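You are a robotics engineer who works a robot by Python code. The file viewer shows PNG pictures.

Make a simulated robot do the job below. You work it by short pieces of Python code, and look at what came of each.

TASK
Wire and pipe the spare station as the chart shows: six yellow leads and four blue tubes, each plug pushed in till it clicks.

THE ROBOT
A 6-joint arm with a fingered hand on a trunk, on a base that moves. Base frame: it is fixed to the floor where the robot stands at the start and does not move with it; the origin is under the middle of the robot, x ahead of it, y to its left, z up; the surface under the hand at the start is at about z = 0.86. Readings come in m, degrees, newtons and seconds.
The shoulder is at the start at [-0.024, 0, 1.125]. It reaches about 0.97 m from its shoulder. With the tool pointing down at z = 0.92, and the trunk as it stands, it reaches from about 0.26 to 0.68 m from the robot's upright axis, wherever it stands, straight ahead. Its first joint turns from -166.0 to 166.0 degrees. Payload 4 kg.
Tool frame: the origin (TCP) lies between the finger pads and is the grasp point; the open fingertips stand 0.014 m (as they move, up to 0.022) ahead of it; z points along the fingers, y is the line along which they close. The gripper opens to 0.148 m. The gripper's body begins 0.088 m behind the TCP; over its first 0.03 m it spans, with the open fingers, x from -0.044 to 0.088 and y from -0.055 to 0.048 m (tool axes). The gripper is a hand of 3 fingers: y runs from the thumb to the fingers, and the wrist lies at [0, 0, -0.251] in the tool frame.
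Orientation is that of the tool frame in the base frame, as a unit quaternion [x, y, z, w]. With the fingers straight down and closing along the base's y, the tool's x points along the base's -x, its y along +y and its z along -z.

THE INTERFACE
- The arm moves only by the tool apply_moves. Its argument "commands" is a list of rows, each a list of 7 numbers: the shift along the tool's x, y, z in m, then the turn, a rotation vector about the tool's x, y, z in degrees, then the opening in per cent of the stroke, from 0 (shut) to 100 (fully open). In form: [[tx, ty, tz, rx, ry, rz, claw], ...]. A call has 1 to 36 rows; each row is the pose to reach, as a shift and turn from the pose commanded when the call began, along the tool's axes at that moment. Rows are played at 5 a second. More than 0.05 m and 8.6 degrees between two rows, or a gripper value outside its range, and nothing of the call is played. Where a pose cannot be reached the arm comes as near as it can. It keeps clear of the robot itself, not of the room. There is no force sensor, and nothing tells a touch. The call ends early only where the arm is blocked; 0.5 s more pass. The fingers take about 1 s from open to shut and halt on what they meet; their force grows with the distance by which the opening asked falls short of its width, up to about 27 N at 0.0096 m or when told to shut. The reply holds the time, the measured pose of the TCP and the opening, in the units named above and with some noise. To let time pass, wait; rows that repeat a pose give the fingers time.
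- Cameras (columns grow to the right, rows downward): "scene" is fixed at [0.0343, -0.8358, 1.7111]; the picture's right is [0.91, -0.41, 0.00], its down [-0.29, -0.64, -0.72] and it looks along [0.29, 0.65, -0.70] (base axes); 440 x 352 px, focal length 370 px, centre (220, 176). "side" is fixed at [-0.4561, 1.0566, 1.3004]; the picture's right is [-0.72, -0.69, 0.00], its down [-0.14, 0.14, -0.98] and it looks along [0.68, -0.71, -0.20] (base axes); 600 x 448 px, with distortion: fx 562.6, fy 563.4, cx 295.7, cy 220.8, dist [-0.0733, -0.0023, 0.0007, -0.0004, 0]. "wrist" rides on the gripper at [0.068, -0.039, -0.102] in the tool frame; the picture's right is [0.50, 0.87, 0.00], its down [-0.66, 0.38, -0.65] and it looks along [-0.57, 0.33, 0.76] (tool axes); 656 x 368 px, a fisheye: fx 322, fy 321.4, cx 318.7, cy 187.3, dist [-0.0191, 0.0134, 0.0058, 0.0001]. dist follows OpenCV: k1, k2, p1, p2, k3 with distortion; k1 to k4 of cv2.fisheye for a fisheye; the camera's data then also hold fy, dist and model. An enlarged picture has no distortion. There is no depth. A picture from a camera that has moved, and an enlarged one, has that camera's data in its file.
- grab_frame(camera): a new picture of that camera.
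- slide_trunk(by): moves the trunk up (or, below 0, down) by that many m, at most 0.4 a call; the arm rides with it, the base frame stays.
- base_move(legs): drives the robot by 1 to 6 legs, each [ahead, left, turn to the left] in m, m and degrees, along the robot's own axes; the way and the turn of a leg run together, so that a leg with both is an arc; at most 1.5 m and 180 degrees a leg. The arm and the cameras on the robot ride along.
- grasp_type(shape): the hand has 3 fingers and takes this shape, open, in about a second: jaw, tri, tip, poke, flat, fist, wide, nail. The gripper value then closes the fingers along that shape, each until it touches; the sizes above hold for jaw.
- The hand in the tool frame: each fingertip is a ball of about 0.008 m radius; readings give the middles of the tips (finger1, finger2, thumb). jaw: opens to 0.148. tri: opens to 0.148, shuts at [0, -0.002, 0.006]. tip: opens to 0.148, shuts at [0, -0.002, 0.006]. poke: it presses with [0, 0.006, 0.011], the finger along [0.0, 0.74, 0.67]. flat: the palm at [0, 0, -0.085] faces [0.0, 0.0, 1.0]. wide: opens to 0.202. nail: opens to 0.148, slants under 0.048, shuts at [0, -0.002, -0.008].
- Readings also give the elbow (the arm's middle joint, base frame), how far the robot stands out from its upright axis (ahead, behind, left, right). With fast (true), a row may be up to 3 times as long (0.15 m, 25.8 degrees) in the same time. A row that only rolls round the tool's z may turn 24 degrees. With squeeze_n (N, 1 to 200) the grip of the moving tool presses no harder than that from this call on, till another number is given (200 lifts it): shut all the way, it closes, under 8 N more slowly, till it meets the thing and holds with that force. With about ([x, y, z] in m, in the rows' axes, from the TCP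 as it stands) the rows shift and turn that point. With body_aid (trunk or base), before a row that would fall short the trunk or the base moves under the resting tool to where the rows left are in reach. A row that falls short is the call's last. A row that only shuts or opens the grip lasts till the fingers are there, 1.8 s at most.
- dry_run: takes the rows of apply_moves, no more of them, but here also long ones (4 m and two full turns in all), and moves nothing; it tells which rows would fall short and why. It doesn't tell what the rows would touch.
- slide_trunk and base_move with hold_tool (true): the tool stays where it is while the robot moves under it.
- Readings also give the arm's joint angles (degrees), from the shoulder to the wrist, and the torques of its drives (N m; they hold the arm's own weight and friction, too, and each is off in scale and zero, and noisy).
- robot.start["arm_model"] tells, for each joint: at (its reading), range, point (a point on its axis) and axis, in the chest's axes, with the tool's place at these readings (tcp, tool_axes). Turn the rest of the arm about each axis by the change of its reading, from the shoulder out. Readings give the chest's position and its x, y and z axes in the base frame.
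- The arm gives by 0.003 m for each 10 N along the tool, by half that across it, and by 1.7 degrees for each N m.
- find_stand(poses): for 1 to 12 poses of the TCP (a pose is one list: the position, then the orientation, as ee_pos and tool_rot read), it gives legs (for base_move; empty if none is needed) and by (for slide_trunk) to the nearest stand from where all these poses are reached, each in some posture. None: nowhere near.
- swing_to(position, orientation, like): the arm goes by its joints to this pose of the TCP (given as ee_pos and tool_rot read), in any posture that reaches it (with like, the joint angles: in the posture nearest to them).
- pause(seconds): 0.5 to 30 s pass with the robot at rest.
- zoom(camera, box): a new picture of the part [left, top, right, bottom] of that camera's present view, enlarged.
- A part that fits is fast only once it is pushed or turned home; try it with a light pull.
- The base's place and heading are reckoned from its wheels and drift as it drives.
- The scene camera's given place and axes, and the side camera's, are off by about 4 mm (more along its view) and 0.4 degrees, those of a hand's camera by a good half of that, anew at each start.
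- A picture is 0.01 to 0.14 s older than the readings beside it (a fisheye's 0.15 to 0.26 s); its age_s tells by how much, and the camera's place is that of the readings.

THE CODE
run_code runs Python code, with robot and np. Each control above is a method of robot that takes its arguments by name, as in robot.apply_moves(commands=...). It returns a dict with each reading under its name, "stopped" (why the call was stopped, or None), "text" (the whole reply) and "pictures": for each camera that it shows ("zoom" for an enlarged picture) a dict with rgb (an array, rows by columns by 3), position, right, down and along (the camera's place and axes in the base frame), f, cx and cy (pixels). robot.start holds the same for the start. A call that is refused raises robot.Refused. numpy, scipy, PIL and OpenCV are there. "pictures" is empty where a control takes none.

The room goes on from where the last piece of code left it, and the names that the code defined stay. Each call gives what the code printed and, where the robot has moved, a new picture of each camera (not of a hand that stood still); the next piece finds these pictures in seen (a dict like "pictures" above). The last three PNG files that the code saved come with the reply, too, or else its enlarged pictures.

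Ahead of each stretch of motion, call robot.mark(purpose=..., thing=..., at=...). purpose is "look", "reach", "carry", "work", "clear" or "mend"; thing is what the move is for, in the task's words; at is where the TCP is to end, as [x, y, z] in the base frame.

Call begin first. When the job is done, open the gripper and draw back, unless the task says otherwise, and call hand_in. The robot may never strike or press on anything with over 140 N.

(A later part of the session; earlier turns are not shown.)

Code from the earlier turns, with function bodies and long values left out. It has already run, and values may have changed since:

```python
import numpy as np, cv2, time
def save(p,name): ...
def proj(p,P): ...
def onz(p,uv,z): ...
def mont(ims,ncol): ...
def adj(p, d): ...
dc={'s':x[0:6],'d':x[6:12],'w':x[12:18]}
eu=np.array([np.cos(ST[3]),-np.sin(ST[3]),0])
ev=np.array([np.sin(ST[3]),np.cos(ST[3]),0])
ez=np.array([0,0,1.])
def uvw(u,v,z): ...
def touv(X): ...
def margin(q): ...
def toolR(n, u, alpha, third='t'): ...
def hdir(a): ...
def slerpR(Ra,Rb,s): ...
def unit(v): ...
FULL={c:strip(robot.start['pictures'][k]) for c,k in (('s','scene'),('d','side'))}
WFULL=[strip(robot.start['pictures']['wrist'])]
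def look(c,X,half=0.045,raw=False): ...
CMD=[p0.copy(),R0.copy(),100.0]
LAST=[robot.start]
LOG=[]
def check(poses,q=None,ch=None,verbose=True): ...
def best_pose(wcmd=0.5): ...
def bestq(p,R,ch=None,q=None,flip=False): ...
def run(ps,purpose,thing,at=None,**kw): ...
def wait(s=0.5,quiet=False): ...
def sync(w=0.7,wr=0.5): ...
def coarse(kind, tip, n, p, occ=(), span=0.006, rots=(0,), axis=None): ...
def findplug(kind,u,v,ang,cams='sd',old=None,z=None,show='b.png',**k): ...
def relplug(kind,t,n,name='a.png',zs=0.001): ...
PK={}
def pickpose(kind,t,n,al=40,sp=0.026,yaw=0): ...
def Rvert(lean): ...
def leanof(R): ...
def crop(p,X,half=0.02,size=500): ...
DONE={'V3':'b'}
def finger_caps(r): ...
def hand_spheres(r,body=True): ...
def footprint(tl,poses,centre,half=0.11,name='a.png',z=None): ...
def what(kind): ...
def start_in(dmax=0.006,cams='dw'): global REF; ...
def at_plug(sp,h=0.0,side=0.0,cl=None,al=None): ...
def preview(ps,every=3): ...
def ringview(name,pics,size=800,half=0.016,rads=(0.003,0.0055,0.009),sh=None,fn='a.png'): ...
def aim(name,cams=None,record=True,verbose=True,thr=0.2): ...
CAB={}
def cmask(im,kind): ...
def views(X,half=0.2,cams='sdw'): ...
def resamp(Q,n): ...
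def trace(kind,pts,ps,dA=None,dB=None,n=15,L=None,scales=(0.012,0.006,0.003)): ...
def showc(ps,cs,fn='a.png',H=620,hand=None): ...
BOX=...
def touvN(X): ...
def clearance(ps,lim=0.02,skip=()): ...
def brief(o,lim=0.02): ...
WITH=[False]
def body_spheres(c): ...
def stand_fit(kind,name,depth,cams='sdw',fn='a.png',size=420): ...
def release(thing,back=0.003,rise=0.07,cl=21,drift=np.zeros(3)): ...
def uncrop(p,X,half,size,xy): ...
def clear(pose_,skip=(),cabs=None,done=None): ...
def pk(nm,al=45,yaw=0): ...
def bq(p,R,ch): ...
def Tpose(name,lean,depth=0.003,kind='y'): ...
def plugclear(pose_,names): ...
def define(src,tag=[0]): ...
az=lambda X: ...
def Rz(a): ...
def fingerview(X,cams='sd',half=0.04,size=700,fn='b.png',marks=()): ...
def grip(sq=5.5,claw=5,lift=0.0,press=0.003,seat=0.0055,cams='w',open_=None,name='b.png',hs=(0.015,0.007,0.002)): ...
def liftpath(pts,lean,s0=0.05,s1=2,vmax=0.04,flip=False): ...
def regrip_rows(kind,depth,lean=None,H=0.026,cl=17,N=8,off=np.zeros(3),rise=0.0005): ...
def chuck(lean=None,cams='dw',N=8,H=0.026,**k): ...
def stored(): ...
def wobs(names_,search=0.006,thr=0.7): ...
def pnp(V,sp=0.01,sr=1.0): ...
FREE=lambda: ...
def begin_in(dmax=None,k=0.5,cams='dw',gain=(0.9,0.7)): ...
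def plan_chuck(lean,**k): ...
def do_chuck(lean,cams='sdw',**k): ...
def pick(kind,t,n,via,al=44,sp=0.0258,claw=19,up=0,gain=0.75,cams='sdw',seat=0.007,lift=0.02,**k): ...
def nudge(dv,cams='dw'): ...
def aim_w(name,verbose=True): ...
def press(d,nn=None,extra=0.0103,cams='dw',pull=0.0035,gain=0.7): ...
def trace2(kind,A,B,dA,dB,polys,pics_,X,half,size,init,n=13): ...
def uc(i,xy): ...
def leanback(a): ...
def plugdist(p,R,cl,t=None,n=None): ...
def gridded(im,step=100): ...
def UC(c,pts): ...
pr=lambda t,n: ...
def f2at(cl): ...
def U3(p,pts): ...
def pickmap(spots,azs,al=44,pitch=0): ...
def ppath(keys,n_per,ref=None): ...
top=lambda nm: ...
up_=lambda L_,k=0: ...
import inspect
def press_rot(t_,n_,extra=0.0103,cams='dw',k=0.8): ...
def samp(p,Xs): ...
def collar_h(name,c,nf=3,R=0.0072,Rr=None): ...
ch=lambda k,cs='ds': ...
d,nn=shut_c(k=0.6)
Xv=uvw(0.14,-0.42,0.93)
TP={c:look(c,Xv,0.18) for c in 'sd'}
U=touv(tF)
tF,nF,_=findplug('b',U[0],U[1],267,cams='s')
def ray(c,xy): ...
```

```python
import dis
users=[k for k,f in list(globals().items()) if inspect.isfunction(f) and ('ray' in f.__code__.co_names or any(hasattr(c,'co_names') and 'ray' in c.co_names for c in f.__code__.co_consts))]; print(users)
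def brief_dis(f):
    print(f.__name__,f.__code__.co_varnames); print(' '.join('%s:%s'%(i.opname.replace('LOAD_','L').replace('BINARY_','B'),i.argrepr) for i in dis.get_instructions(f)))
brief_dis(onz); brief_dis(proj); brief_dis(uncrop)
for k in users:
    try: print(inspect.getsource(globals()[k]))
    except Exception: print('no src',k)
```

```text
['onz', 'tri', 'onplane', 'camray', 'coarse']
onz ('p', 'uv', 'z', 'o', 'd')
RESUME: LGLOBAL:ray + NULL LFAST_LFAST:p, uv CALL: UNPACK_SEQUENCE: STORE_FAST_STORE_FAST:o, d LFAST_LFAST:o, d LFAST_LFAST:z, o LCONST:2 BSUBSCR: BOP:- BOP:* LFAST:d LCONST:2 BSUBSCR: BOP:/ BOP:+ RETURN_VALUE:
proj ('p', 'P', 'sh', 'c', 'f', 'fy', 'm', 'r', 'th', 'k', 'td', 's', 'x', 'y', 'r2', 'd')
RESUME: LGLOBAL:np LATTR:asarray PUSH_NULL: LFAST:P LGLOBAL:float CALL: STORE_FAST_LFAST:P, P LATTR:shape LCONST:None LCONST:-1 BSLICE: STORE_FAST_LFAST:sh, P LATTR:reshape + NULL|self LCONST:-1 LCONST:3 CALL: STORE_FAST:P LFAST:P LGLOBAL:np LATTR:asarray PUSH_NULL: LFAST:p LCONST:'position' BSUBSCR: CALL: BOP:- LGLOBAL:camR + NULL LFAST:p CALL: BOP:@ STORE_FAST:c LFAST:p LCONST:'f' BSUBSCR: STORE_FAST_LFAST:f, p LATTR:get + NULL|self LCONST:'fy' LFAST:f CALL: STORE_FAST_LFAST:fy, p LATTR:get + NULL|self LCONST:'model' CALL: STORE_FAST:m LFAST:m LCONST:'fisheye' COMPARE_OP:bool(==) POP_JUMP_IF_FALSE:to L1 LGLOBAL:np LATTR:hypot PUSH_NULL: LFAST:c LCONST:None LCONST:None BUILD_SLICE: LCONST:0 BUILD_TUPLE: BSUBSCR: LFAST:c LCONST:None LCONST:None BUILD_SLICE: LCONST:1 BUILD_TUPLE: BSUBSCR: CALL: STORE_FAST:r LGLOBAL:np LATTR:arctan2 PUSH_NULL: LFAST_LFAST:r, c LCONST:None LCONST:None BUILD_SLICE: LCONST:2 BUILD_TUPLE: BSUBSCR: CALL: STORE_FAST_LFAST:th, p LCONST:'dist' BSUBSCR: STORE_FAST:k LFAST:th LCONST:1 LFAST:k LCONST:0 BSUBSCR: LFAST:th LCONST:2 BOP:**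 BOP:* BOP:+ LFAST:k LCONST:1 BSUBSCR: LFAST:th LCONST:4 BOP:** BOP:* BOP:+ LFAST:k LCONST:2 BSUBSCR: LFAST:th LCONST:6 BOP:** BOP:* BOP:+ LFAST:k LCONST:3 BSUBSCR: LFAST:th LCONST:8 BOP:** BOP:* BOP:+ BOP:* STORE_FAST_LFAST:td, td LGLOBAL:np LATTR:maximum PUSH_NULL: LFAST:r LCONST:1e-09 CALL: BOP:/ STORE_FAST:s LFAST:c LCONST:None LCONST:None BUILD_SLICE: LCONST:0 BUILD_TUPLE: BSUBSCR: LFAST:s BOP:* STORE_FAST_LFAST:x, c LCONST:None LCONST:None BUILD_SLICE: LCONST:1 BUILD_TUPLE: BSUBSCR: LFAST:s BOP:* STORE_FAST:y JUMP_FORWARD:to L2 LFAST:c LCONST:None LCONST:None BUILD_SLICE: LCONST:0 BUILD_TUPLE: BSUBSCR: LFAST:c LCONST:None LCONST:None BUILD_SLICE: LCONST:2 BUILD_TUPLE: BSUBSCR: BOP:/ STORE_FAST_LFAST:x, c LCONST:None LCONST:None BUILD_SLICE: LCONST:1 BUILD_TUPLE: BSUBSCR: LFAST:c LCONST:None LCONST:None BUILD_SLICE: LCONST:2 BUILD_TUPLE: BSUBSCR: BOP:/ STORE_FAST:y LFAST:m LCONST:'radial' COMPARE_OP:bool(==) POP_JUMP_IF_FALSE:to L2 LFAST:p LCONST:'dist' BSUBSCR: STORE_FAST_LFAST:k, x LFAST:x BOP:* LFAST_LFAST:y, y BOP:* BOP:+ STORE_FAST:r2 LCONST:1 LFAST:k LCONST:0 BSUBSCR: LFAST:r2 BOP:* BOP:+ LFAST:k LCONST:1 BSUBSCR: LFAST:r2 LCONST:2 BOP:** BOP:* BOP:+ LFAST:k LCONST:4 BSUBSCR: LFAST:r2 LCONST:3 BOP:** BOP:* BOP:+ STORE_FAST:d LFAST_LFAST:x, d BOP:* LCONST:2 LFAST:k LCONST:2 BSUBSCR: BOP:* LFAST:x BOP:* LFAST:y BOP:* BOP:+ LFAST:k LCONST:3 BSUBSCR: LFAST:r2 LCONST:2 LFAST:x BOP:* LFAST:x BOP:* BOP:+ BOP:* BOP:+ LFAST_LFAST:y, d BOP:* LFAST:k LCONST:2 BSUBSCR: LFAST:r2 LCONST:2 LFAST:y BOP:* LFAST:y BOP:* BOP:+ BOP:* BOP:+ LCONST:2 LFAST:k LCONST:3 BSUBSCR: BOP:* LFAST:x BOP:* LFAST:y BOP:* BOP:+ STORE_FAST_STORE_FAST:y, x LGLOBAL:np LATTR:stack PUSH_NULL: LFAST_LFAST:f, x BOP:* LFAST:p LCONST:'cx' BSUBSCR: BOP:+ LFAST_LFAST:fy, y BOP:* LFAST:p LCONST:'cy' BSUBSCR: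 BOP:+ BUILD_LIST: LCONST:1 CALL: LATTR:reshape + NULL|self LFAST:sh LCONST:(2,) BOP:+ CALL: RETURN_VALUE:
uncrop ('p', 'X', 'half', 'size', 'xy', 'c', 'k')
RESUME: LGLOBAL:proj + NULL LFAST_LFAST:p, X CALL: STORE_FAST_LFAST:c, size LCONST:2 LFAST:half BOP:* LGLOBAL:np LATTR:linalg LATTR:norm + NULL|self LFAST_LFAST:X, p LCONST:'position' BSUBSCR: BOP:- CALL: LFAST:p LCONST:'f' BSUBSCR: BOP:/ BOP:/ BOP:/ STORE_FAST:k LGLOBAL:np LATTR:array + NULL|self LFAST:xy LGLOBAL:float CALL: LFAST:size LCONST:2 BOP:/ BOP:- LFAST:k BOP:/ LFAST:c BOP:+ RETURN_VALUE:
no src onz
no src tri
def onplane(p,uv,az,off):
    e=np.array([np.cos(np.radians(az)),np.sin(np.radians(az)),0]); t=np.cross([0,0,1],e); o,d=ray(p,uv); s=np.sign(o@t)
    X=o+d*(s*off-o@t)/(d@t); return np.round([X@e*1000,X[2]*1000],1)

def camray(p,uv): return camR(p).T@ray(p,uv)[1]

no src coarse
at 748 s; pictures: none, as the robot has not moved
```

```python
define('''
def ray(p,uv):
    uv=np.asarray(uv,float); f=p['f']; fy=p.get('fy',f); x=(uv[0]-p['cx'])/f; y=(uv[1]-p['cy'])/fy; m=p.get('model')
    if m=='fisheye':
        k=p['dist']; td=np.hypot(x,y); th=td
        for _ in range(20): th=td/(1+k[0]*th**2+k[1]*th**4+k[2]*th**6+k[3]*th**8)
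        s=np.sin(th)/max(td,1e-9); c=np.array([x*s,y*s,np.cos(th)])
    else:
        if m=='radial':
            k=p['dist']; x0,y0=x,y
            for _ in range(20):
                r2=x*x+y*y; d=1+k[0]*r2+k[1]*r2**2+k[4]*r2**3
                x,y=(x0-2*k[2]*x*y-k[3]*(r2+2*x*x))/d,(y0-k[2]*(r2+2*y*y)-2*k[3]*x*y)/d
        c=np.array([x,y,1.0])
    d=np.linalg.solve(camR(p).T,c); return np.asarray(p['position'],float),d/np.linalg.norm(d)
''')
for p_ in (TP['s'],TP['d'],adj(FULL['d'],dc['d']),adj(WFULL[0],dc['w'])):
    o,dd=ray(p_,(100,80)); print(p_.get('model'),proj(p_,o+dd*0.5).round(3))
ins=list(dis.get_instructions(coarse)); 
for j,i in enumerate(ins):
    if i.argrepr.startswith('ray'): print(' '.join('%s:%s'%(i.opname.replace('LOAD_','L').replace('BINARY_','B'),i.argrepr) for i in ins[j-3:j+45]))
U=touv(tF); t_,n_,_=findplug('b',U[0]+0.003,U[1]-0.003,270,cams='s',show=None)
def wallray(c,xy):
    p=TP[c]; o,dd=ray(p,uncrop(p,Xv,0.16,950,xy)); return touv(o),touv(o+dd)-touv(o)
for c,pts in (('s',[(640,185),(800,385),(945,560)]),('s',[(625,195),(800,405),(945,585)]),('d',[(280,520),(400,505)]),('d',[(280,545),(400,528)])):
    for xy in pts:
        o,dd=wallray(c,xy); print(c,xy,[ (u,np.round((o+dd*(u-o[0])/dd[0])[1:],3).tolist()) for u in (0.29,0.33,0.37,0.45)])
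seen_=set()
for r in LOG:
    f=np.array(r['fingertips'])*1000; k=round(f[0,0]/3)
    if k not in seen_ and f[0,0]>18: seen_.add(k); print(r['shape'],r['finger_gap'],f.round(1).tolist())
```

```text
None [100.  80.]
None [100.  80.]
radial [100.  80.]
fisheye [100.  80.]
COMPARE_OP:bool(>) POP_JUMP_IF_TRUE:to L5 JUMP_BACKWARD:to L1 LGLOBAL:ray + NULL LFAST:p LGLOBAL:proj + NULL LFAST_LFAST:p, c CALL: LFAST:S_ LFAST:i BSUBSCR: BOP:+ CALL: UNPACK_SEQUENCE: STORE_FAST:o STORE_FAST:d LFAST:o LFAST:d LGLOBAL:np LATTR:linalg LATTR:norm + NULL|self LFAST:c LFAST:o BOP:- CALL: BOP:* BOP:+ STORE_FAST:c2 LGLOBAL:float + NULL LFAST:s LFAST:i BSUBSCR: CALL: LFAST:c2 LFAST:n2 LCONST:0.025 BOP:* BOP:+ LFAST:n2 BUILD_TUPLE: STORE_FAST:best JUMP_BACKWARD:to L1 END_FOR: POP_TOP: LFAST:best RETURN_VALUE:
tip uv [ 0.2412 -0.5323  0.867 ] ang -93.1 pitch -0.0 [(169, 171, 0.01)] score 4.9
s (640, 185) [(0.29, [-0.28, 0.899]), (0.33, [-0.236, 0.852]), (0.37, [-0.192, 0.805]), (0.45, [-0.104, 0.71])]
s (800, 385) [(0.29, [-0.385, 0.898]), (0.33, [-0.347, 0.851]), (0.37, [-0.309, 0.804]), (0.45, [-0.233, 0.709])]
s (945, 560) [(0.29, [-0.469, 0.899]), (0.33, [-0.436, 0.852]), (0.37, [-0.403, 0.805]), (0.45, [-0.337, 0.71])]
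s (625, 195) [(0.29, [-0.275, 0.889]), (0.33, [-0.231, 0.842]), (0.37, [-0.186, 0.794]), (0.45, [-0.098, 0.698])]
s (800, 405) [(0.29, [-0.389, 0.892]), (0.33, [-0.351, 0.844]), (0.37, [-0.313, 0.796]), (0.45, [-0.238, 0.701])]
s (945, 585) [(0.29, [-0.473, 0.892]), (0.33, [-0.44, 0.844]), (0.37, [-0.407, 0.796]), (0.45, [-0.342, 0.701])]
d (280, 520) [(0.29, [-0.459, 0.883]), (0.33, [-0.492, 0.872]), (0.37, [-0.525, 0.86]), (0.45, [-0.591, 0.837])]
d (400, 505) [(0.29, [-0.516, 0.881]), (0.33, [-0.551, 0.87]), (0.37, [-0.585, 0.858]), (0.45, [-0.655, 0.835])]
d (280, 545) [(0.29, [-0.459, 0.874]), (0.33, [-0.492, 0.862]), (0.37, [-0.525, 0.85]), (0.45, [-0.591, 0.827])]
d (400, 528) [(0.29, [-0.517, 0.872]), (0.33, [-0.551, 0.861]), (0.37, [-0.586, 0.849]), (0.45, [-0.655, 0.826])]
jaw 0.0377 [[20.0, 12.8, 5.2], [-21.6, 13.1, 5.2], [-0.1, -26.3, 4.7]]
jaw 0.0295 [[19.3, 11.9, 5.8], [-19.9, 11.4, 6.4], [-0.2, -21.6, 6.0]]
jaw 0.0357 [[22.7, 13.1, 6.6], [-22.8, 13.2, 6.1], [0.6, -25.8, 5.5]]
jaw 0.0617 [[33.0, 20.0, 6.7], [-34.8, 20.4, 5.4], [0.1, -39.2, 6.0]]
jaw 0.1002 [[51.6, 29.5, 6.1], [-52.1, 30.0, 5.9], [0.4, -59.6, 5.9]]
at 748 s; pictures: 2469_zoom.png
```

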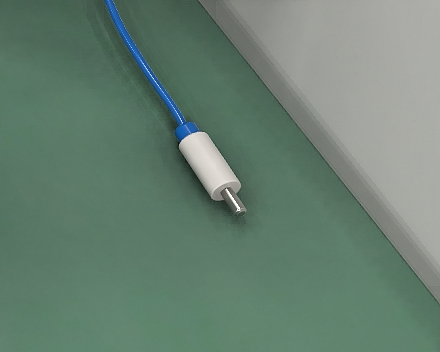

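```python
BOX['wall']=(0.303,0.6,-2,2,3.0)
CAB['A']=resamp(np.array([uvw(*x) for x in [(.062,-.362,.947),(.068,-.358,.975),(.10,-.348,.995),(.15,-.355,.985),(.2,-.375,.95),(.23,-.41,.90),(.241,-.445,.872),(.244,-.479,.867)]]),90)
def farpose(U,th,c,al=44,z=0.8705):
    R=toolR(hdir(th),ez,al,'t'); s=np.sign(R[:,0]@hdir(th+90)); tipT=np.array([s*(0.007+0.064*c/100),0.004+0.037*c/100,0.006]); return (uvw(U[0],U[1],z)-R@tipT,R,c)
th=323; c1=40
S0_=farpose((0.266,-0.488),th,c1); S1_=farpose((0.247,-0.4865),th,c1); S2_=farpose((0.227,-0.490),th+3,c1)
for S_ in (S0_,S1_,S2_):
    q=bestq(S_[0],S_[1]); tips=[touv(S_[0]+S_[1]@x).round(4).tolist() for x in ([0.0326,0.0188,0.006],[-0.0326,0.0188,0.006],[0,-0.0376,0.006])]
    print(q.round(0),round(margin(q)),brief(clear(S_),0.03),tips)
p0,R0=CMD[0].copy(),CMD[1].copy(); a=hdir(210)
st=[(p0-ez*0.0015,R0,19),(p0-ez*0.001,R0,19),(p0+ez*0.013,R0,19),(p0+ez*0.040+a*0.005,R0,19),(p0+ez*0.068+a*0.010,R0,19)]
keys=[(uvw(0.07,-0.41,1.045),Rhand(245,4,140)),(uvw(0.14,-0.48,1.04),Rhand(285,20,135)),(uvw(0.215,-0.51,0.98),Rhand(315,38,140)),(S0_[0]+ez*0.04-hdir(th)*0.004,S0_[1]),(S0_[0]+ez*0.022,S0_[1])]
ps=kpath(keys,start=st[-1]); ps=[(p_,R_,float(np.interp(i,[1,8],[19,c1]))) for i,(p_,R_,_) in enumerate(ps)]
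check(st+ps); clearance(st+ps,0.03); armclear(st+ps)
```

```text
[  34.   64.   51.  -23.   14. -146.] 26 table 1 cA 8 wall 15 cV4 16 [[0.2268, -0.5401, 0.8705], [0.266, -0.488, 0.8705], [0.2777, -0.5376, 0.9111]]
[  35.   61.   59.  -30.   10. -139.] 33 cA -6 table 1 cV4 4 [[0.2078, -0.5386, 0.8705], [0.247, -0.4865, 0.8705], [0.2587, -0.5361, 0.9111]]
[  37.   58.   65.  -18.    5. -155.] 17 cV4 -1 table 1 cA 8 [[0.1905, -0.5441, 0.8705], [0.227, -0.49, 0.8705], [0.2413, -0.5389, 0.9111]]
rows 22 margin 20 maxstep 8 err 0.0000 q end [  35.   62.   52.  -21.   15. -148.] min|q6| 15
clear mm(row): cV4 -3(0) cV3 0(0) cA 6(4) pA 7(0) wall 15(21) cyl 15(0) pB 22(0) table 23(21)
forearm mm(row):  | last elbow [-0.173 -0.266  1.227] wrist [ 0.109 -0.411  1.085]
at 748 s; pictures: none, as the robot has not moved
```

```python
for th in (311,315,318):
  for U_ in ((0.266,-0.488),(0.247,-0.4865),(0.230,-0.489)):
    S_=farpose(U_,th,38); q=bestq(S_[0],S_[1]); tips=[touv(S_[0]+S_[1]@x).round(4).tolist() for x in ([0.0313,0.018,0.006],)]
    print(th,U_,q.round(0),round(margin(q)),brief(clear(S_),0.03),tips)
pickmap([(0.222,-0.505),(0.21,-0.515)],[305,310,315,320,325,330,335,340,345],kind='b')
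```

```text
311 (0.266, -0.488) [  31.   66.   49.  -44.   24. -116.] 47 chart -4 table 1 cA 11 stand 18 cV4 21 wall 26 [[0.2188, -0.5291, 0.8705]]
311 (0.247, -0.4865) [  32.   62.   57.  -52.   20. -108.] 55 cA -6 table 1 cV4 8 chart 12 stand 26 [[0.1998, -0.5276, 0.8705]]
311 (0.23, -0.489) [  33.   59.   63.  -58.   18. -101.] 59 cV4 -1 table 1 cA 4 chart 27 [[0.1828, -0.5301, 0.8705]]
315 (0.266, -0.488) [  32.   65.   50.  -40.   20. -123.] 48 table 1 chart 7 cA 10 cV4 17 wall 22 stand 25 [[0.2218, -0.5323, 0.8705]]
315 (0.247, -0.4865) [  33.   61.   58.  -49.   17. -114.] 56 cA -6 table 1 cV4 7 chart 22 [[0.2028, -0.5308, 0.8705]]
315 (0.23, -0.489) [  34.   59.   64.  -57.   14. -106.] 59 cV4 0 table 1 cA 4 [[0.1858, -0.5333, 0.8705]]
318 (0.266, -0.488) [  33.   65.   51.  -36.   17. -129.] 43 table 1 cA 9 chart 15 cV4 16 wall 19 [[0.2241, -0.5346, 0.8705]]
318 (0.247, -0.4865) [  34.   61.   59.  -45.   14. -121.] 51 cA -6 table 1 cV4 6 chart 29 [[0.2051, -0.5331, 0.8705]]
318 (0.23, -0.489) [  34.   59.   64.  -53.   11. -112.] 59 cV4 -1 table 1 cA 4 [[0.1881, -0.5356, 0.8705]]
(0.222, -0.505) 305:cA-5(m54) 310:cA-3(m57) 315:cV4-6(m58) 320:cV4-6(m59) 325:cV4-9(m41) 330:-- 335:cV4-8(m49) 340:cV4-3(m59) 345:cV45(m58)
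(0.21, -0.515) 305:cV4-4(m57) 310:cV4-7(m58) 315:cV4-7(m59) 320:cV4-10(m59) 325:cV4-10(m42) 330:cV4-8(m25) 335:cV4-2(m60) 340:cV46(m59) 345:cV415(m59)
at 748 s; pictures: none, as the robot has not moved
```

```python
th=315; c1=38; S0_=farpose((0.266,-0.488),th,c1)
keys=[(uvw(0.07,-0.41,1.045),Rhand(245,4,140)),(uvw(0.14,-0.48,1.04),Rhand(282,20,130)),(uvw(0.215,-0.51,0.98),Rhand(309,38,134)),(S0_[0]+ez*0.04-hdir(th)*0.003,S0_[1]),(S0_[0]+ez*0.022,S0_[1])]
ps=kpath(keys,start=st[-1]); ps=[(p_,R_,float(np.interp(i,[1,8],[19,c1]))) for i,(p_,R_,_) in enumerate(ps)]
ok=check(st+ps); b_=clearance(st+ps,0.03)
if b_['chart'][0]>0.003 and b_['wall'][0]>0.01:
    r=run(st,'clear','blue tube plug in A',quiet=True)
    if r: r=run(ps,'reach','other plug of the blue tube',S0_[0])
    wait(0.5,True); sync(0.25,0.25); U=touv(tF); tF,nF,_=findplug('b',U[0],U[1],267,cams='s'); t2,n2=relplug('b',tF,nF)
```

```text
rows 21 margin 31 maxstep 12 err 0.0000 q end [  32.   63.   51.  -38.   21. -126.] min|q6| 21
clear mm(row): cV4 -3(0) cV3 0(0) cA 6(4) pA 7(0) chart 14(20) cyl 15(0) pB 22(0) wall 22(20) table 23(20)
rows 5 margin 51 maxstep 3 err 0.0000 q end [ 34.  37.  73.   5.  64. -76.] min|q6| 57
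rows 16 margin 30 maxstep 12 err 0.0000 q end [  32.   63.   51.  -38.   21. -126.] min|q6| 21
t 753.3 stop None uvz [ 0.2507 -0.5146  0.9103] err(world mm) [1.2 1.2 0.6] rot [-0.11 -0.07 -0.12] gap 0.0561
  tips [[30.9, 18.5, 6.2], [-31.1, 17.7, 6.4], [0.2, -36.3, 6.2]] q [32.2, 62.6, 0.0, 51.0, -39.0, 21.1, -124.1] tq [1.54, -26.18, 0.1, -7.68, -0.3, -0.45, 0.06]
tip uv [ 0.2414 -0.5327  0.8669] ang -92.7 pitch -0.5 [(122, 171, 0.02)] score 2.9
hand camera: shift uvz [-1.4 -1.6 -0. ] ang -92.9 [(124, 128, 0.01)] score 5.3
at 754 s; pictures: scene, wrist, side, b.png, a.png
```

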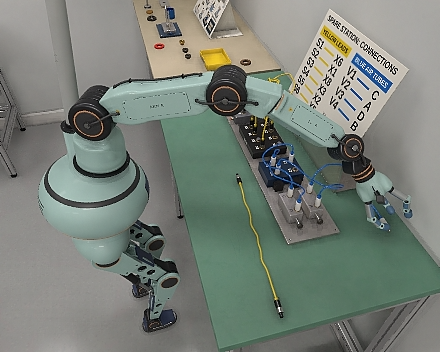

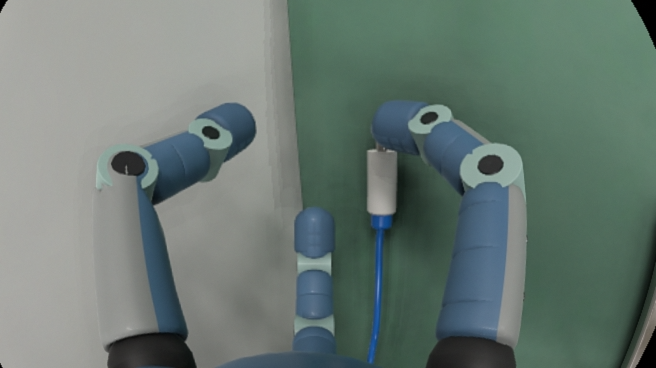

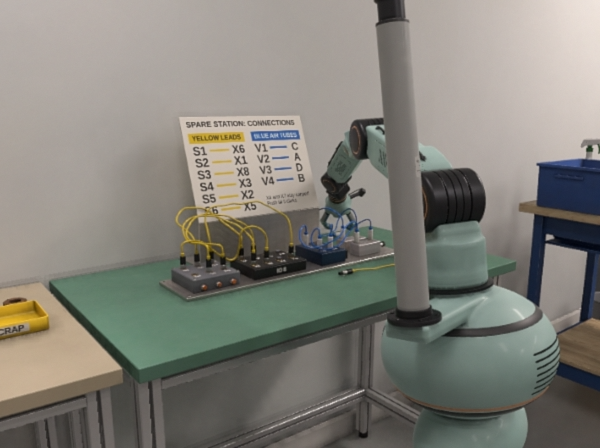

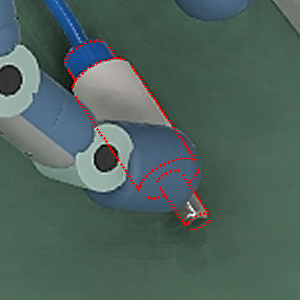

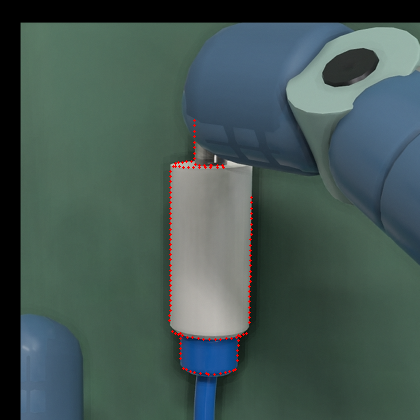

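```python
o_=np.array([-0.0014,-0.0016]); fp=lambda u,v,z=0.8705: farpose(np.array([u,v])+o_,th,c1,z=z)
rows=[fp(0.266,-0.488,0.882),fp(0.2655,-0.488,0.874),fp(0.262,-0.4875),fp(0.254,-0.4865),fp(0.245,-0.4858),fp(0.237,-0.486),fp(0.231,-0.4872),fp(0.229,-0.488)]
r=run(rows,'work','other plug of the blue tube (turn it to be picked)'); wait(0.5,True); sync(0.25,0.25)
X=uvw(0.22,-0.50,0.867); p=look('s',X,0.07); save(gridded(crop(p,X,0.07,800)),'a.png')
```

```text
rows 8 margin 48 maxstep 4 err 0.0000 q end [  34.   59.   64.  -57.   14. -106.] min|q6| 14
t 755.9 stop None uvz [ 0.2117 -0.5177  0.8875] err(world mm) [ 0.4 -0.2 -0.2] rot [-0.21 -0.08 -0.37] gap 0.0561
  tips [[30.9, 18.5, 6.2], [-32.4, 17.6, 6.0], [0.2, -36.3, 6.2]] q [33.6, 58.5, 0.0, 64.3, -59.2, 14.0, -103.6] tq [1.06, -24.9, 0.02, -7.14, -0.13, -0.04, -0.01]
at 756 s; pictures: scene, wrist, side, a.png
```

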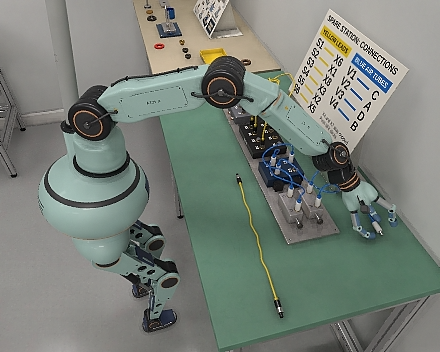

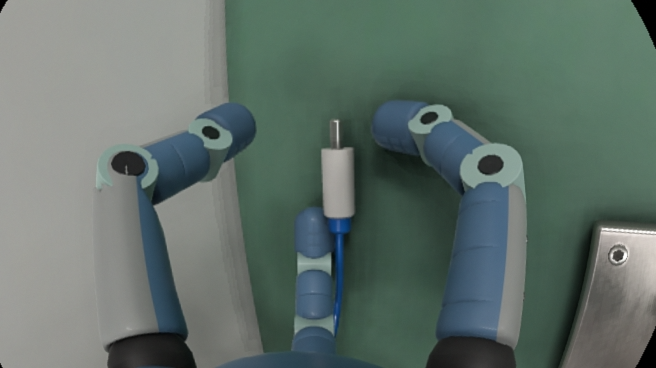

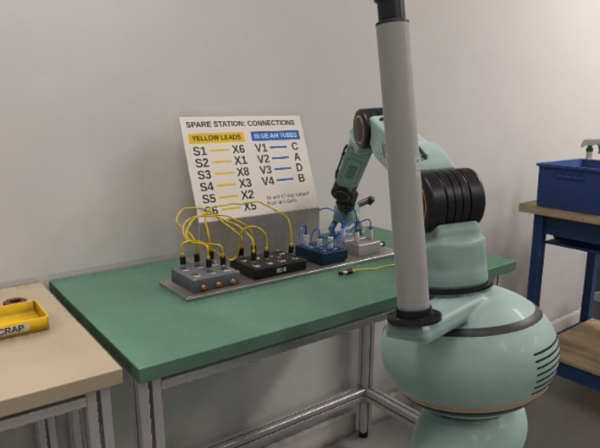

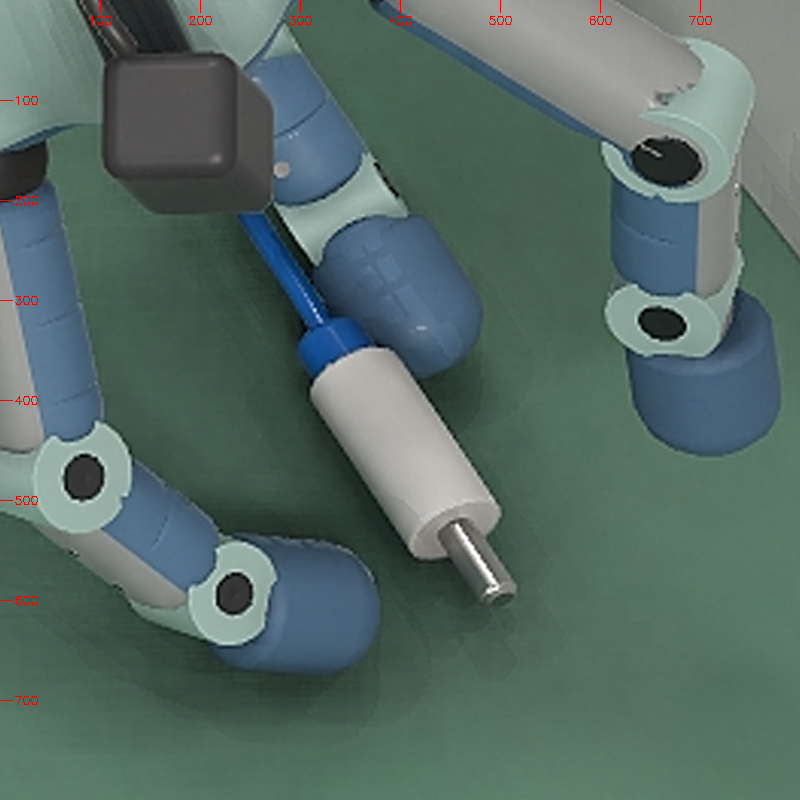

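```python
tF,nF,_=fromcrop('b',p,X,0.07,800,(498,592),(332,340),cams='s'); t2,n2=relplug('b',tF,nF)
CABs=dict(CAB); CAB.pop('A')
pickmap([(0.17,-0.6),(0.14,-0.6),(0.14,-0.63),(0.11,-0.6),(0.11,-0.63),(0.08,-0.62),(0.05,-0.62)],[235,245,255,265,275,285,295],kind='b')
CAB.update(CABs)
```

```text
tip uv [ 0.2135 -0.5386  0.867 ] ang -92.5 pitch 0.2 [(171, 171, 0.01)] score 4.9
hand camera: shift uvz [-0.5 -0.6  0.1] ang -92.4 [(170, 171, 0.01)] score 5.2
(0.17, -0.6) 235:-- 245:-- 255:-- 265:-- 275:-- 285:cV410(m37) 295:cV45(m49)
(0.14, -0.6) 235:-- 245:-- 255:-- 265:-- 275:cV410(m39) 285:cV41(m52) 295:cV47(m57)
(0.14, -0.63) 235:-- 245:-- 255:-- 265:-- 275:cV414(m28) 285:cV49(m45) 295:cV418(m54)
(0.11, -0.6) 235:-- 245:-- 255:-- 265:cV47(m38) 275:cV4-3(m53) 285:cV44(m58) 295:cV422(m61)
(0.11, -0.63) 235:-- 245:-- 255:-- 265:cV414(m27) 275:cV47(m46) 285:cV415(m56) 295:cV433(m59)
(0.08, -0.62) 235:-- 245:-- 255:cV413(m28) 265:cV46(m48) 275:cV412(m57) 285:cV429(m61) 295:cV333(m63)
(0.05, -0.62) 235:-- 245:cV416(m23) 255:cV47(m46) 265:cV411(m57) 275:cV428(m61) 285:cV329(m64) 295:cV339(m64)
at 756 s; pictures: b.png, a.png
```

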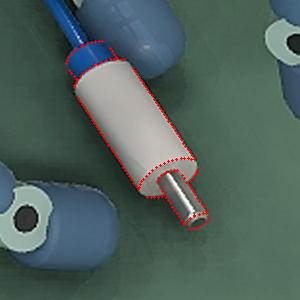

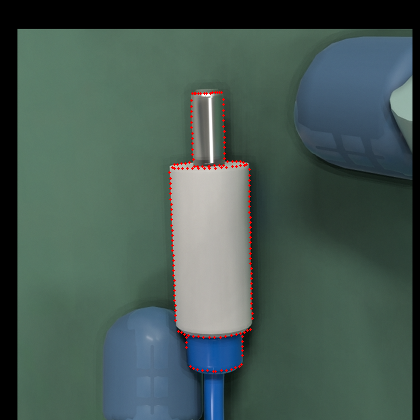

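```python
thg=304; yaw_=thg-267.6; pg,Rg,pin,nh=pickpose('b',t2,n2,44,0.0225,yaw_); q=bestq(pg,Rg); print(q.round(0),brief(clear((pg,Rg,20)),0.03))
s_=np.sign(Rg[:,0]@hdir(thg+90)); Uf=touv(pg+Rg@[s_*0.0198,0.0114,0.006]); print('far tip goal',Uf.round(4),'now',touv(CMD[0]+CMD[1]@[s_*0.0313,0.018,0.006]).round(4))
U0=touv(CMD[0]+CMD[1]@[s_*0.0313,0.018,0.006]); rows=[]
for f_,c_ in ((0.35,34),(0.65,28),(0.9,23),(1.0,20)):
    U_=U0+(Uf+[0,0,0.0015]-U0)*f_; rows.append(farpose(U_[:2],315+(thg-315)*f_,c_,z=U_[2]))
check(rows); clearance(rows,0.03)
```

```text
[ 30.  62.  58. -58.  26. -96.] cA -3 cV4 -3 table -2 chart 1 stand 7
far tip goal [ 0.2297 -0.4904  0.8675] now [ 0.2278 -0.4897  0.8705]
rows 4 margin 56 maxstep 4 err 0.0000 q end [ 30.  62.  58. -58.  26. -96.] min|q6| 18
clear mm(row): cV4 -4(1) cA -1(3) table -1(3) chart 1(3) stand 7(3)
at 756 s; pictures: none, as the robot has not moved
```

```python
thg=307; yaw_=thg-267.6; pg,Rg,pin,nh=pickpose('b',t2,n2,44,0.0225,yaw_); Uf=touv(pg+Rg@[s_*0.0205,0.0118,0.006]); rows=[]
for f_,c_ in ((0.35,34),(0.65,28),(0.9,23),(1.0,21)):
    U_=U0+(Uf+[0,0,0.0018]-U0)*f_; rows.append(farpose(U_[:2],315+(thg-315)*f_,c_,z=U_[2]))
clearance(rows,0.03); r=run(rows,'reach','other plug of the blue tube'); wait(0.5,True); sync(0.25,0.25)
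U=touv(tF); tF,nF,_=findplug('b',U[0],U[1],270,cams='s'); t3,n3=relplug('b',tF,nF)
```

```text
clear mm(row): cV4 -5(1) table -1(3) cA -0(3) chart 9(3) stand 13(3)
rows 4 margin 57 maxstep 3 err 0.0000 q end [ 30.  61.  60. -59.  23. -97.] min|q6| 17
t 757.6 stop None uvz [ 0.2137 -0.5066  0.881 ] err(world mm) [-2.  -1.9 -0.7] rot [ 0.04 -0.12  0.05] gap 0.035
  tips [[17.8, 9.5, 4.2], [-18.2, 10.5, 3.5], [-0.3, -22.1, 3.9]] q [30.7, 60.5, 0.0, 60.9, -60.1, 22.3, -96.0] tq [1.4, -25.55, 0.05, -7.65, -0.33, -0.13, 0.1]
tip uv [ 0.2184 -0.5433  0.8672] ang -91.9 pitch 0.2 [(136, 171, 0.01)] score 2.8
hand camera: shift uvz [-2.7 -5.3  1.5] ang -81.9 [(158, 170, 0.03)] score 2.0
at 758 s; pictures: scene, wrist, side, b.png, a.png
```

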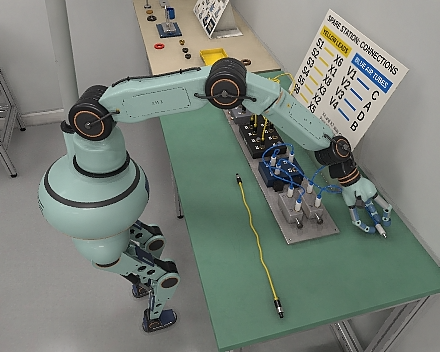

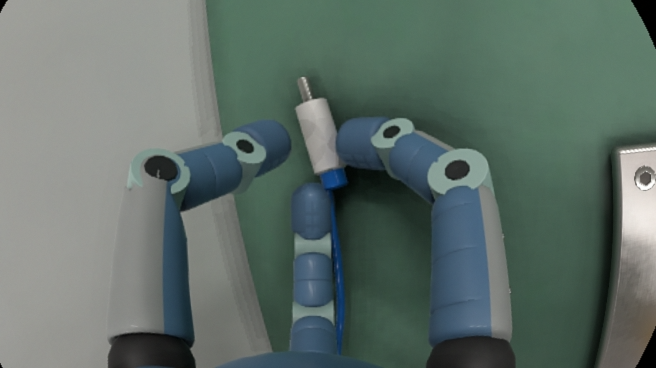

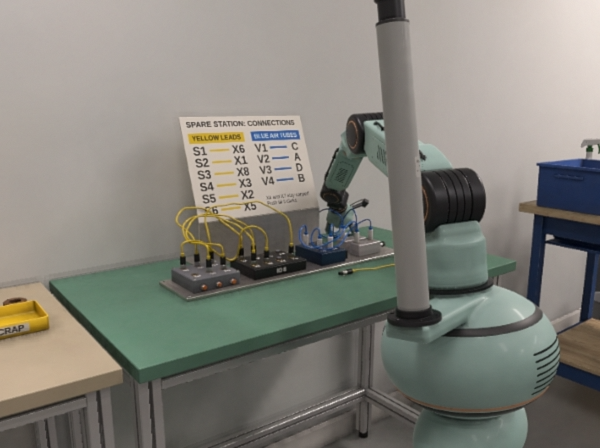

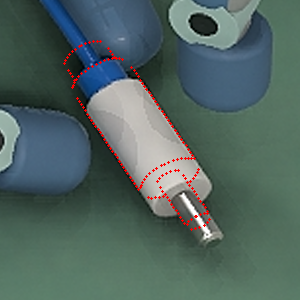

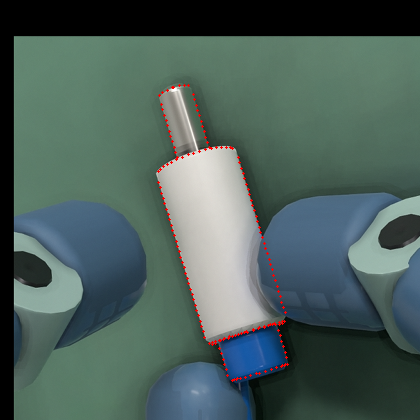

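```python
X=uvw(0.218,-0.52,0.867); p=look('s',X,0.06); save(gridded(crop(p,X,0.05,800)),'c.png')
U=touv(t3); tF,nF,_=findplug('b',U[0]+0.001,U[1]-0.001,273,cams='s'); t3,n3=relplug('b',tF,nF)
pp,RR=best_pose(0.6)
for f_ in LAST[0]['fingertips']:
    w=pp+RR@np.array(f_)-t3; print('s %.1f lat %.1f z %.1f'%(-w@n3*1e3,w@np.cross(ez,n3)*1e3,(pp+RR@np.array(f_))[2]*1e3-859.6))
```

```text
tip uv [ 0.2183 -0.5494  0.867 ] ang -92.0 pitch 0.2 [(169, 171, 0.0)] score 4.8
hand camera: shift uvz [-2.7  0.8  1.6] ang -82.0 [(155, 167, 0.04)] score 2.5
s 37.6 lat -21.7 z 10.1
s 57.4 lat 15.3 z 9.6
s 26.3 lat 7.5 z 34.6
at 758 s; pictures: c.png, b.png, a.png
```

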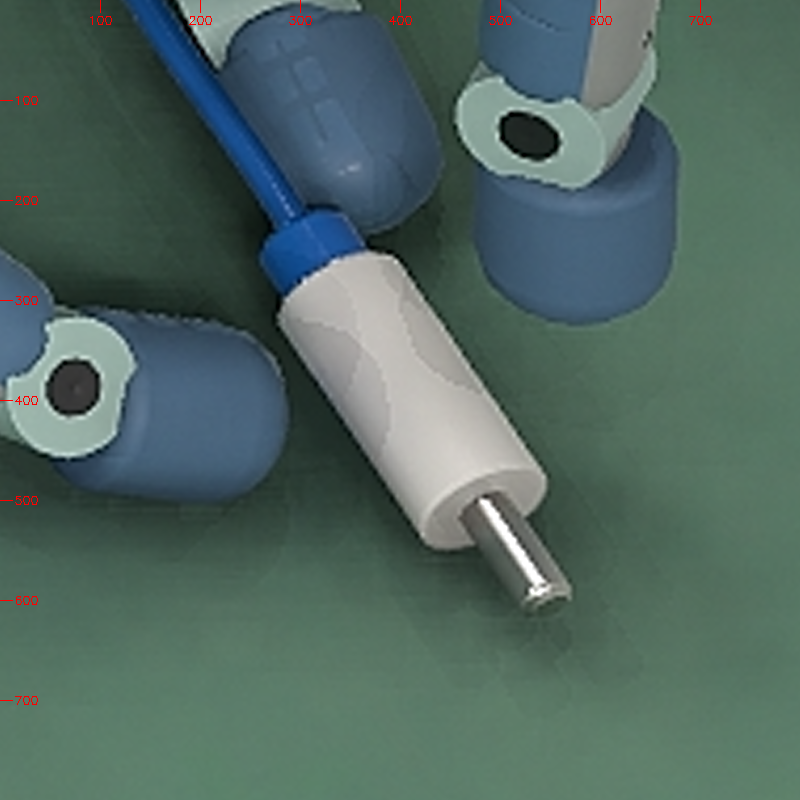

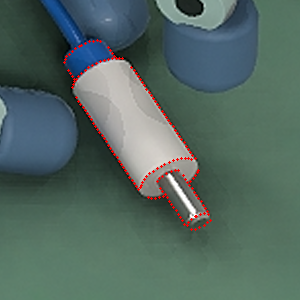

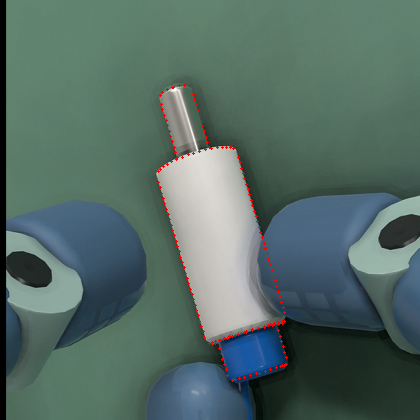

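```python
wait(0.5,True); sync(0.25,0.25)
U=touv(tF); tF,nF,_=findplug('b',U[0],U[1],268,cams='s'); t3,n3=relplug('b',tF,nF); print(LAST[0]['fingertips'],LAST[0]['tool_rot'],LAST[0]['time_s'])
```

```text
tip uv [ 0.2181 -0.5504  0.867 ] ang -91.1 pitch 0.1 [(169, 171, 0.01)] score 4.9
hand camera: shift uvz [-0.6  0.4  1.4] ang -91.3 [(160, 160, 0.03)] score 5.6
[[0.0207, 0.0116, 0.0056], [-0.0195, 0.0125, 0.0057], [0.0005, -0.0226, 0.0059]] [-0.222, 0.893, -0.379, 0.097] 758.7
at 759 s; pictures: scene, wrist, side, b.png, a.png
```

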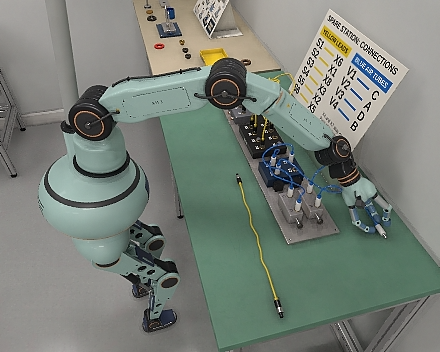

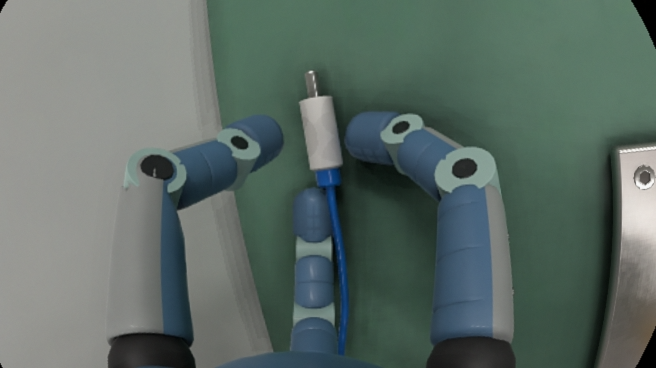

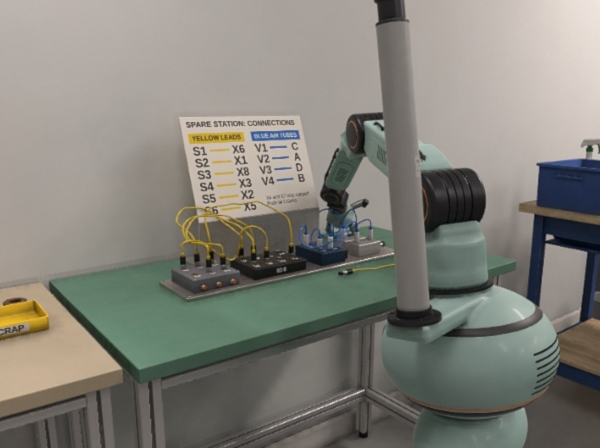

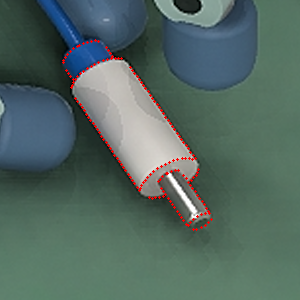

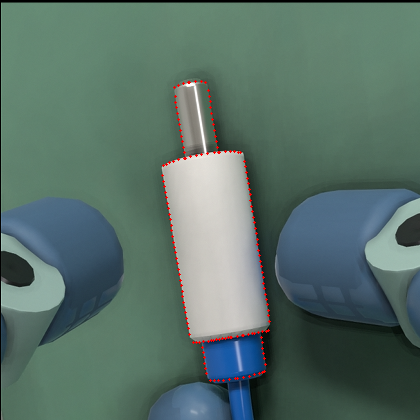

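```python
thg=304; hd=np.degrees(np.arctan2(n3@ev,n3@eu))%360; t4=t3.copy(); t4[2]=tF[2]+0.0005; PK.update(kind='b',t=tF,n=nF,t2=t4,n2=unit(n3*[1,1,0]),al=44,sp=0.0205,yaw=thg-hd,thing='other plug of the blue tube',purpose='reach')
pg,Rg,pin,nh=pickpose('b',t4,PK['n2'],44,0.0205,PK['yaw']); print(brief(clear((pg,Rg,20)),0.03),(touv(pg)-touv(CMD[0]))*1000)
back=hdir(thg)*0.0016
rows=[(CMD[0]+(pg-CMD[0])*0.25+eu*0.002+ez*0.003,slerpR(CMD[1],Rg,0.4),25),(CMD[0]+(pg-CMD[0])*0.7+eu*0.001+ez*0.0035+back,slerpR(CMD[1],Rg,0.8),25),(pg+ez*0.003+back,Rg,25)]
r=run(rows,'reach',PK['thing']); wait(0.5,True); sync(0.25,0.25); t3,n3=relplug('b',t4,PK['n2'])
pp,RR=best_pose(0.6)
for f_ in LAST[0]['fingertips']:
    w=pp+RR@np.array(f_)-t3; print('sp %.1f lat %.1f z %.1f'%(-w@n3*1e3-13.3,w@np.cross(ez,n3)*1e3,(pp+RR@np.array(f_))[2]*1e3-859.6))
```

```text
table -2 cA -1 chart -1 cV4 3 stand 14 [  4.05731927 -12.61740779  -1.35967194]
rows 3 margin 52 maxstep 3 err 0.0000 q end [  31.   63.   54.  -54.   27. -101.] min|q6| 24
t 759.9 stop None uvz [ 0.2201 -0.5186  0.8829] err(world mm) [ 0.3 -0.1 -0.5] rot [0.15 0.08 0.16] gap 0.0365
  tips [[23.0, 12.7, 5.7], [-22.5, 13.4, 5.7], [0.0, -25.9, 6.3]] q [30.9, 63.2, 0.0, 54.2, -53.0, 26.6, -101.9] tq [0.86, -25.48, -0.31, -7.22, -0.41, 0.03, 0.01]
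hand camera: shift uvz [ 3.6 -2.2  0.1] ang -97.3 [(150, 150, 0.01)] score 3.2
sp 8.7 lat -21.6 z 10.5
sp 39.1 lat 12.2 z 10.0
sp 3.4 lat 13.7 z 37.8
at 760 s; pictures: scene, wrist, side, a.png
```

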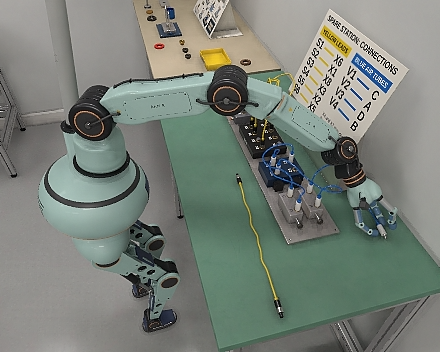

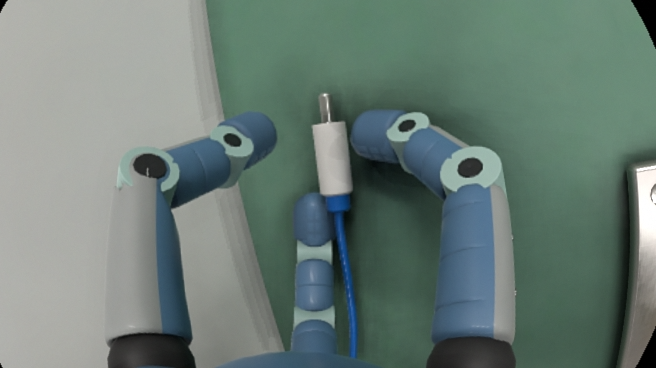

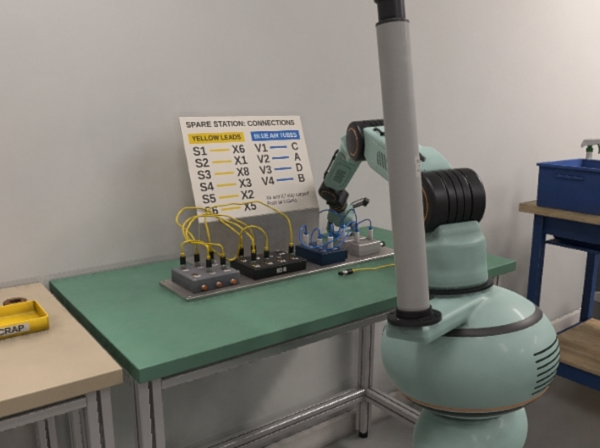

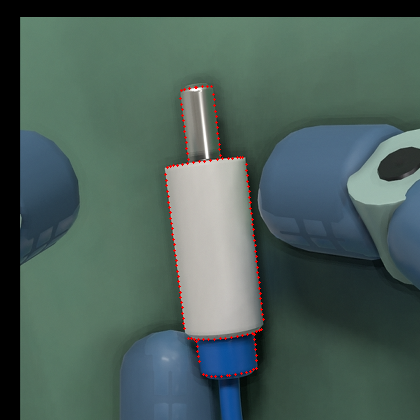

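```python
U0=touv(CMD[0]+CMD[1]@[s_*0.023,0.0133,0.006]); print(U0)
rows=[farpose(U0[:2]+[0.004,0.0005],307,29,z=0.8705),farpose(U0[:2]+[0.009,0.0],310,33,z=0.8705),farpose(U0[:2]+[0.012,-0.001],311,34,z=0.8705)]
clearance(rows,0.03); r=run(rows,'mend','other plug of the blue tube'); wait(0.5,True); sync(0.25,0.25)
def where(t,n):
    t3,n3=relplug('b',t,n); pp,RR=best_pose(0.6)
    for f_ in LAST[0]['fingertips']:
        w=pp+RR@np.array(f_)-t3; print('sp %.1f lat %.1f z %.1f'%(-w@n3*1e3-13.3,w@np.cross(ez,n3)*1e3,(pp+RR@np.array(f_))[2]*1e3-859.6))
    return t3,n3
U=touv(t3); tF,nF,_=findplug('b',U[0]+0.004,U[1],263,cams='s'); t3,n3=where(tF,nF)
```

```text
[ 0.23616945 -0.50156051  0.86958606]
clear mm(row): cA -3(1) table -0(0) chart 3(0) cV4 7(0) stand 19(0)
rows 3 margin 51 maxstep 6 err 0.0000 q end [  33.   64.   53.  -47.   21. -114.] min|q6| 21
t 761.4 stop None uvz [ 0.2316 -0.5273  0.8865] err(world mm) [ 0.3 -0.5 -0.1] rot [-0.23 -0.1  -0.39] gap 0.0493
  tips [[29.0, 16.5, 6.5], [-29.2, 17.0, 5.5], [0.1, -32.8, 6.2]] q [32.7, 63.5, 0.0, 53.4, -47.9, 20.9, -112.6] tq [1.78, -25.71, 0.09, -7.85, -0.2, -0.29, 0.01]
tip uv [ 0.2184 -0.552   0.8669] ang -97.5 pitch -0.3 [(150, 171, 0.01)] score 4.1
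hand camera: shift uvz [-0.5  0.3  0.6] ang -97.3 [(157, 160, 0.04)] score 5.3
sp -4.3 lat -14.1 z 10.4
sp 39.7 lat 24.0 z 10.8
sp -5.3 lat 30.5 z 46.2
at 762 s; pictures: scene, wrist, side, b.png, a.png
```

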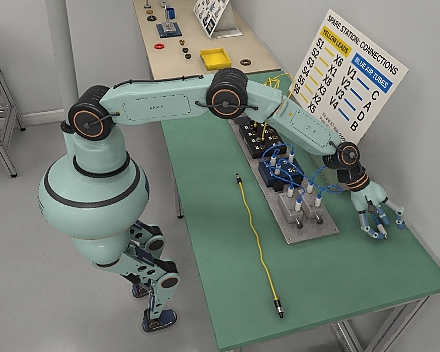

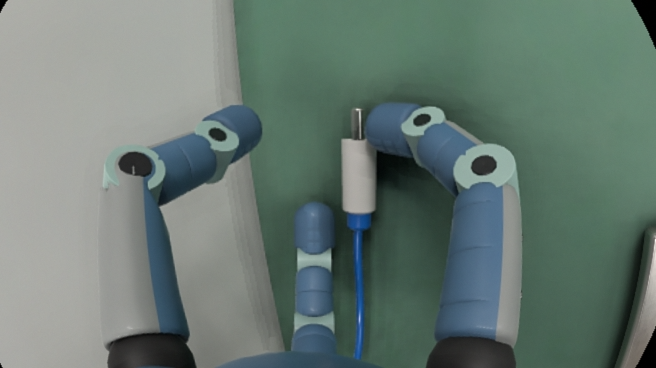

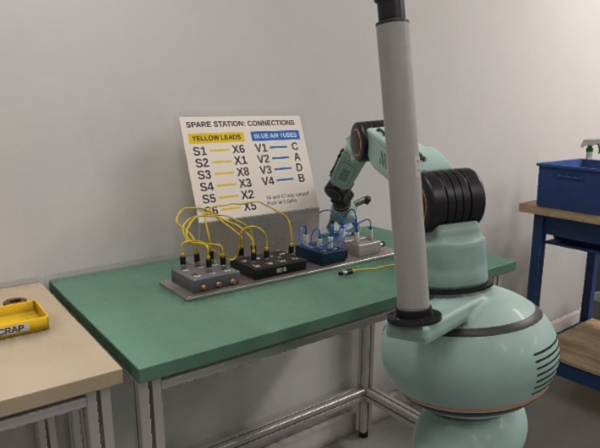

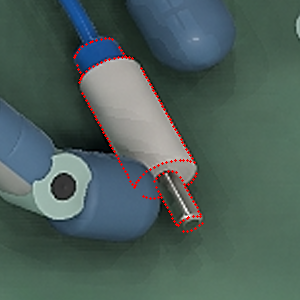

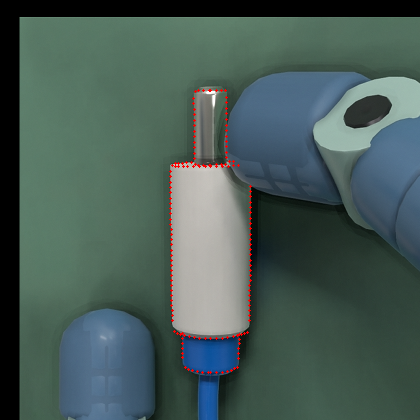

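```python
nh_=unit(n3*[1,1,0]); lt=np.cross(ez,nh_); at=lambda sp,lat: touv(t3-nh_*(0.0133+sp)+lt*lat)[:2]
rows=[farpose(at(0.035,0.0225),310,31,z=0.8705),farpose(at(0.030,0.0205),309,27,z=0.870),farpose(at(0.0295,0.019),308,26,z=0.8695),farpose(at(0.0295,0.013),306,26,z=0.8695),farpose(at(0.030,0.008),304.5,26,z=0.8695),farpose(at(0.0305,0.006),304,26,z=0.8695)]
for p_,R_,c_ in rows:
    w=p_+R_@[-s_*(0.007+0.064*c_/100),0.004+0.037*c_/100,0.006]-t3; print('near sp %.1f lat %.1f'%(-w@nh_*1e3-13.3,w@lt*1e3))
b_=clearance(rows,0.03)
r=run(rows,'reach','other plug of the blue tube'); wait(0.5,True); sync(0.25,0.25)
U=touv(t3); tF,nF,_=findplug('b',U[0]-0.005,U[1],268,cams='s'); t3,n3=where(tF,nF)
```

```text
near sp -4.4 lat -13.9
near sp -5.1 lat -13.1
near sp -4.1 lat -14.3
near sp -2.9 lat -21.4
near sp -1.5 lat -27.3
near sp -0.7 lat -29.5
clear mm(row): table -0(2) cA 1(0) cV4 4(5) chart 9(5) stand 22(5)
rows 6 margin 50 maxstep 4 err 0.0000 q end [  32.   63.   56.  -55.   25. -101.] min|q6| 22
t 763.6 stop None uvz [ 0.212  -0.5266  0.8836] err(world mm) [-0.8 -0.   0.1] rot [0.16 0.04 0.05] gap 0.039
  tips [[24.2, 12.9, 6.5], [-22.9, 13.0, 5.8], [0.2, -27.9, 5.1]] q [31.7, 62.5, 0.0, 55.9, -54.4, 25.4, -100.7] tq [1.99, -26.19, 0.38, -6.8, -0.42, -0.12, 0.03]
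tip uv [ 0.2125 -0.5522  0.8669] ang -93.5 pitch -0.0 [(171, 171, 0.02)] score 5.0
hand camera: shift uvz [-1.  -0.5  0.4] ang -93.2 [(150, 150, 0.01)] score 5.7
sp 1.5 lat -22.7 z 10.0
sp 30.5 lat 14.4 z 10.5
sp -5.7 lat 12.9 z 40.3
at 764 s; pictures: scene, wrist, side, b.png, a.png
```

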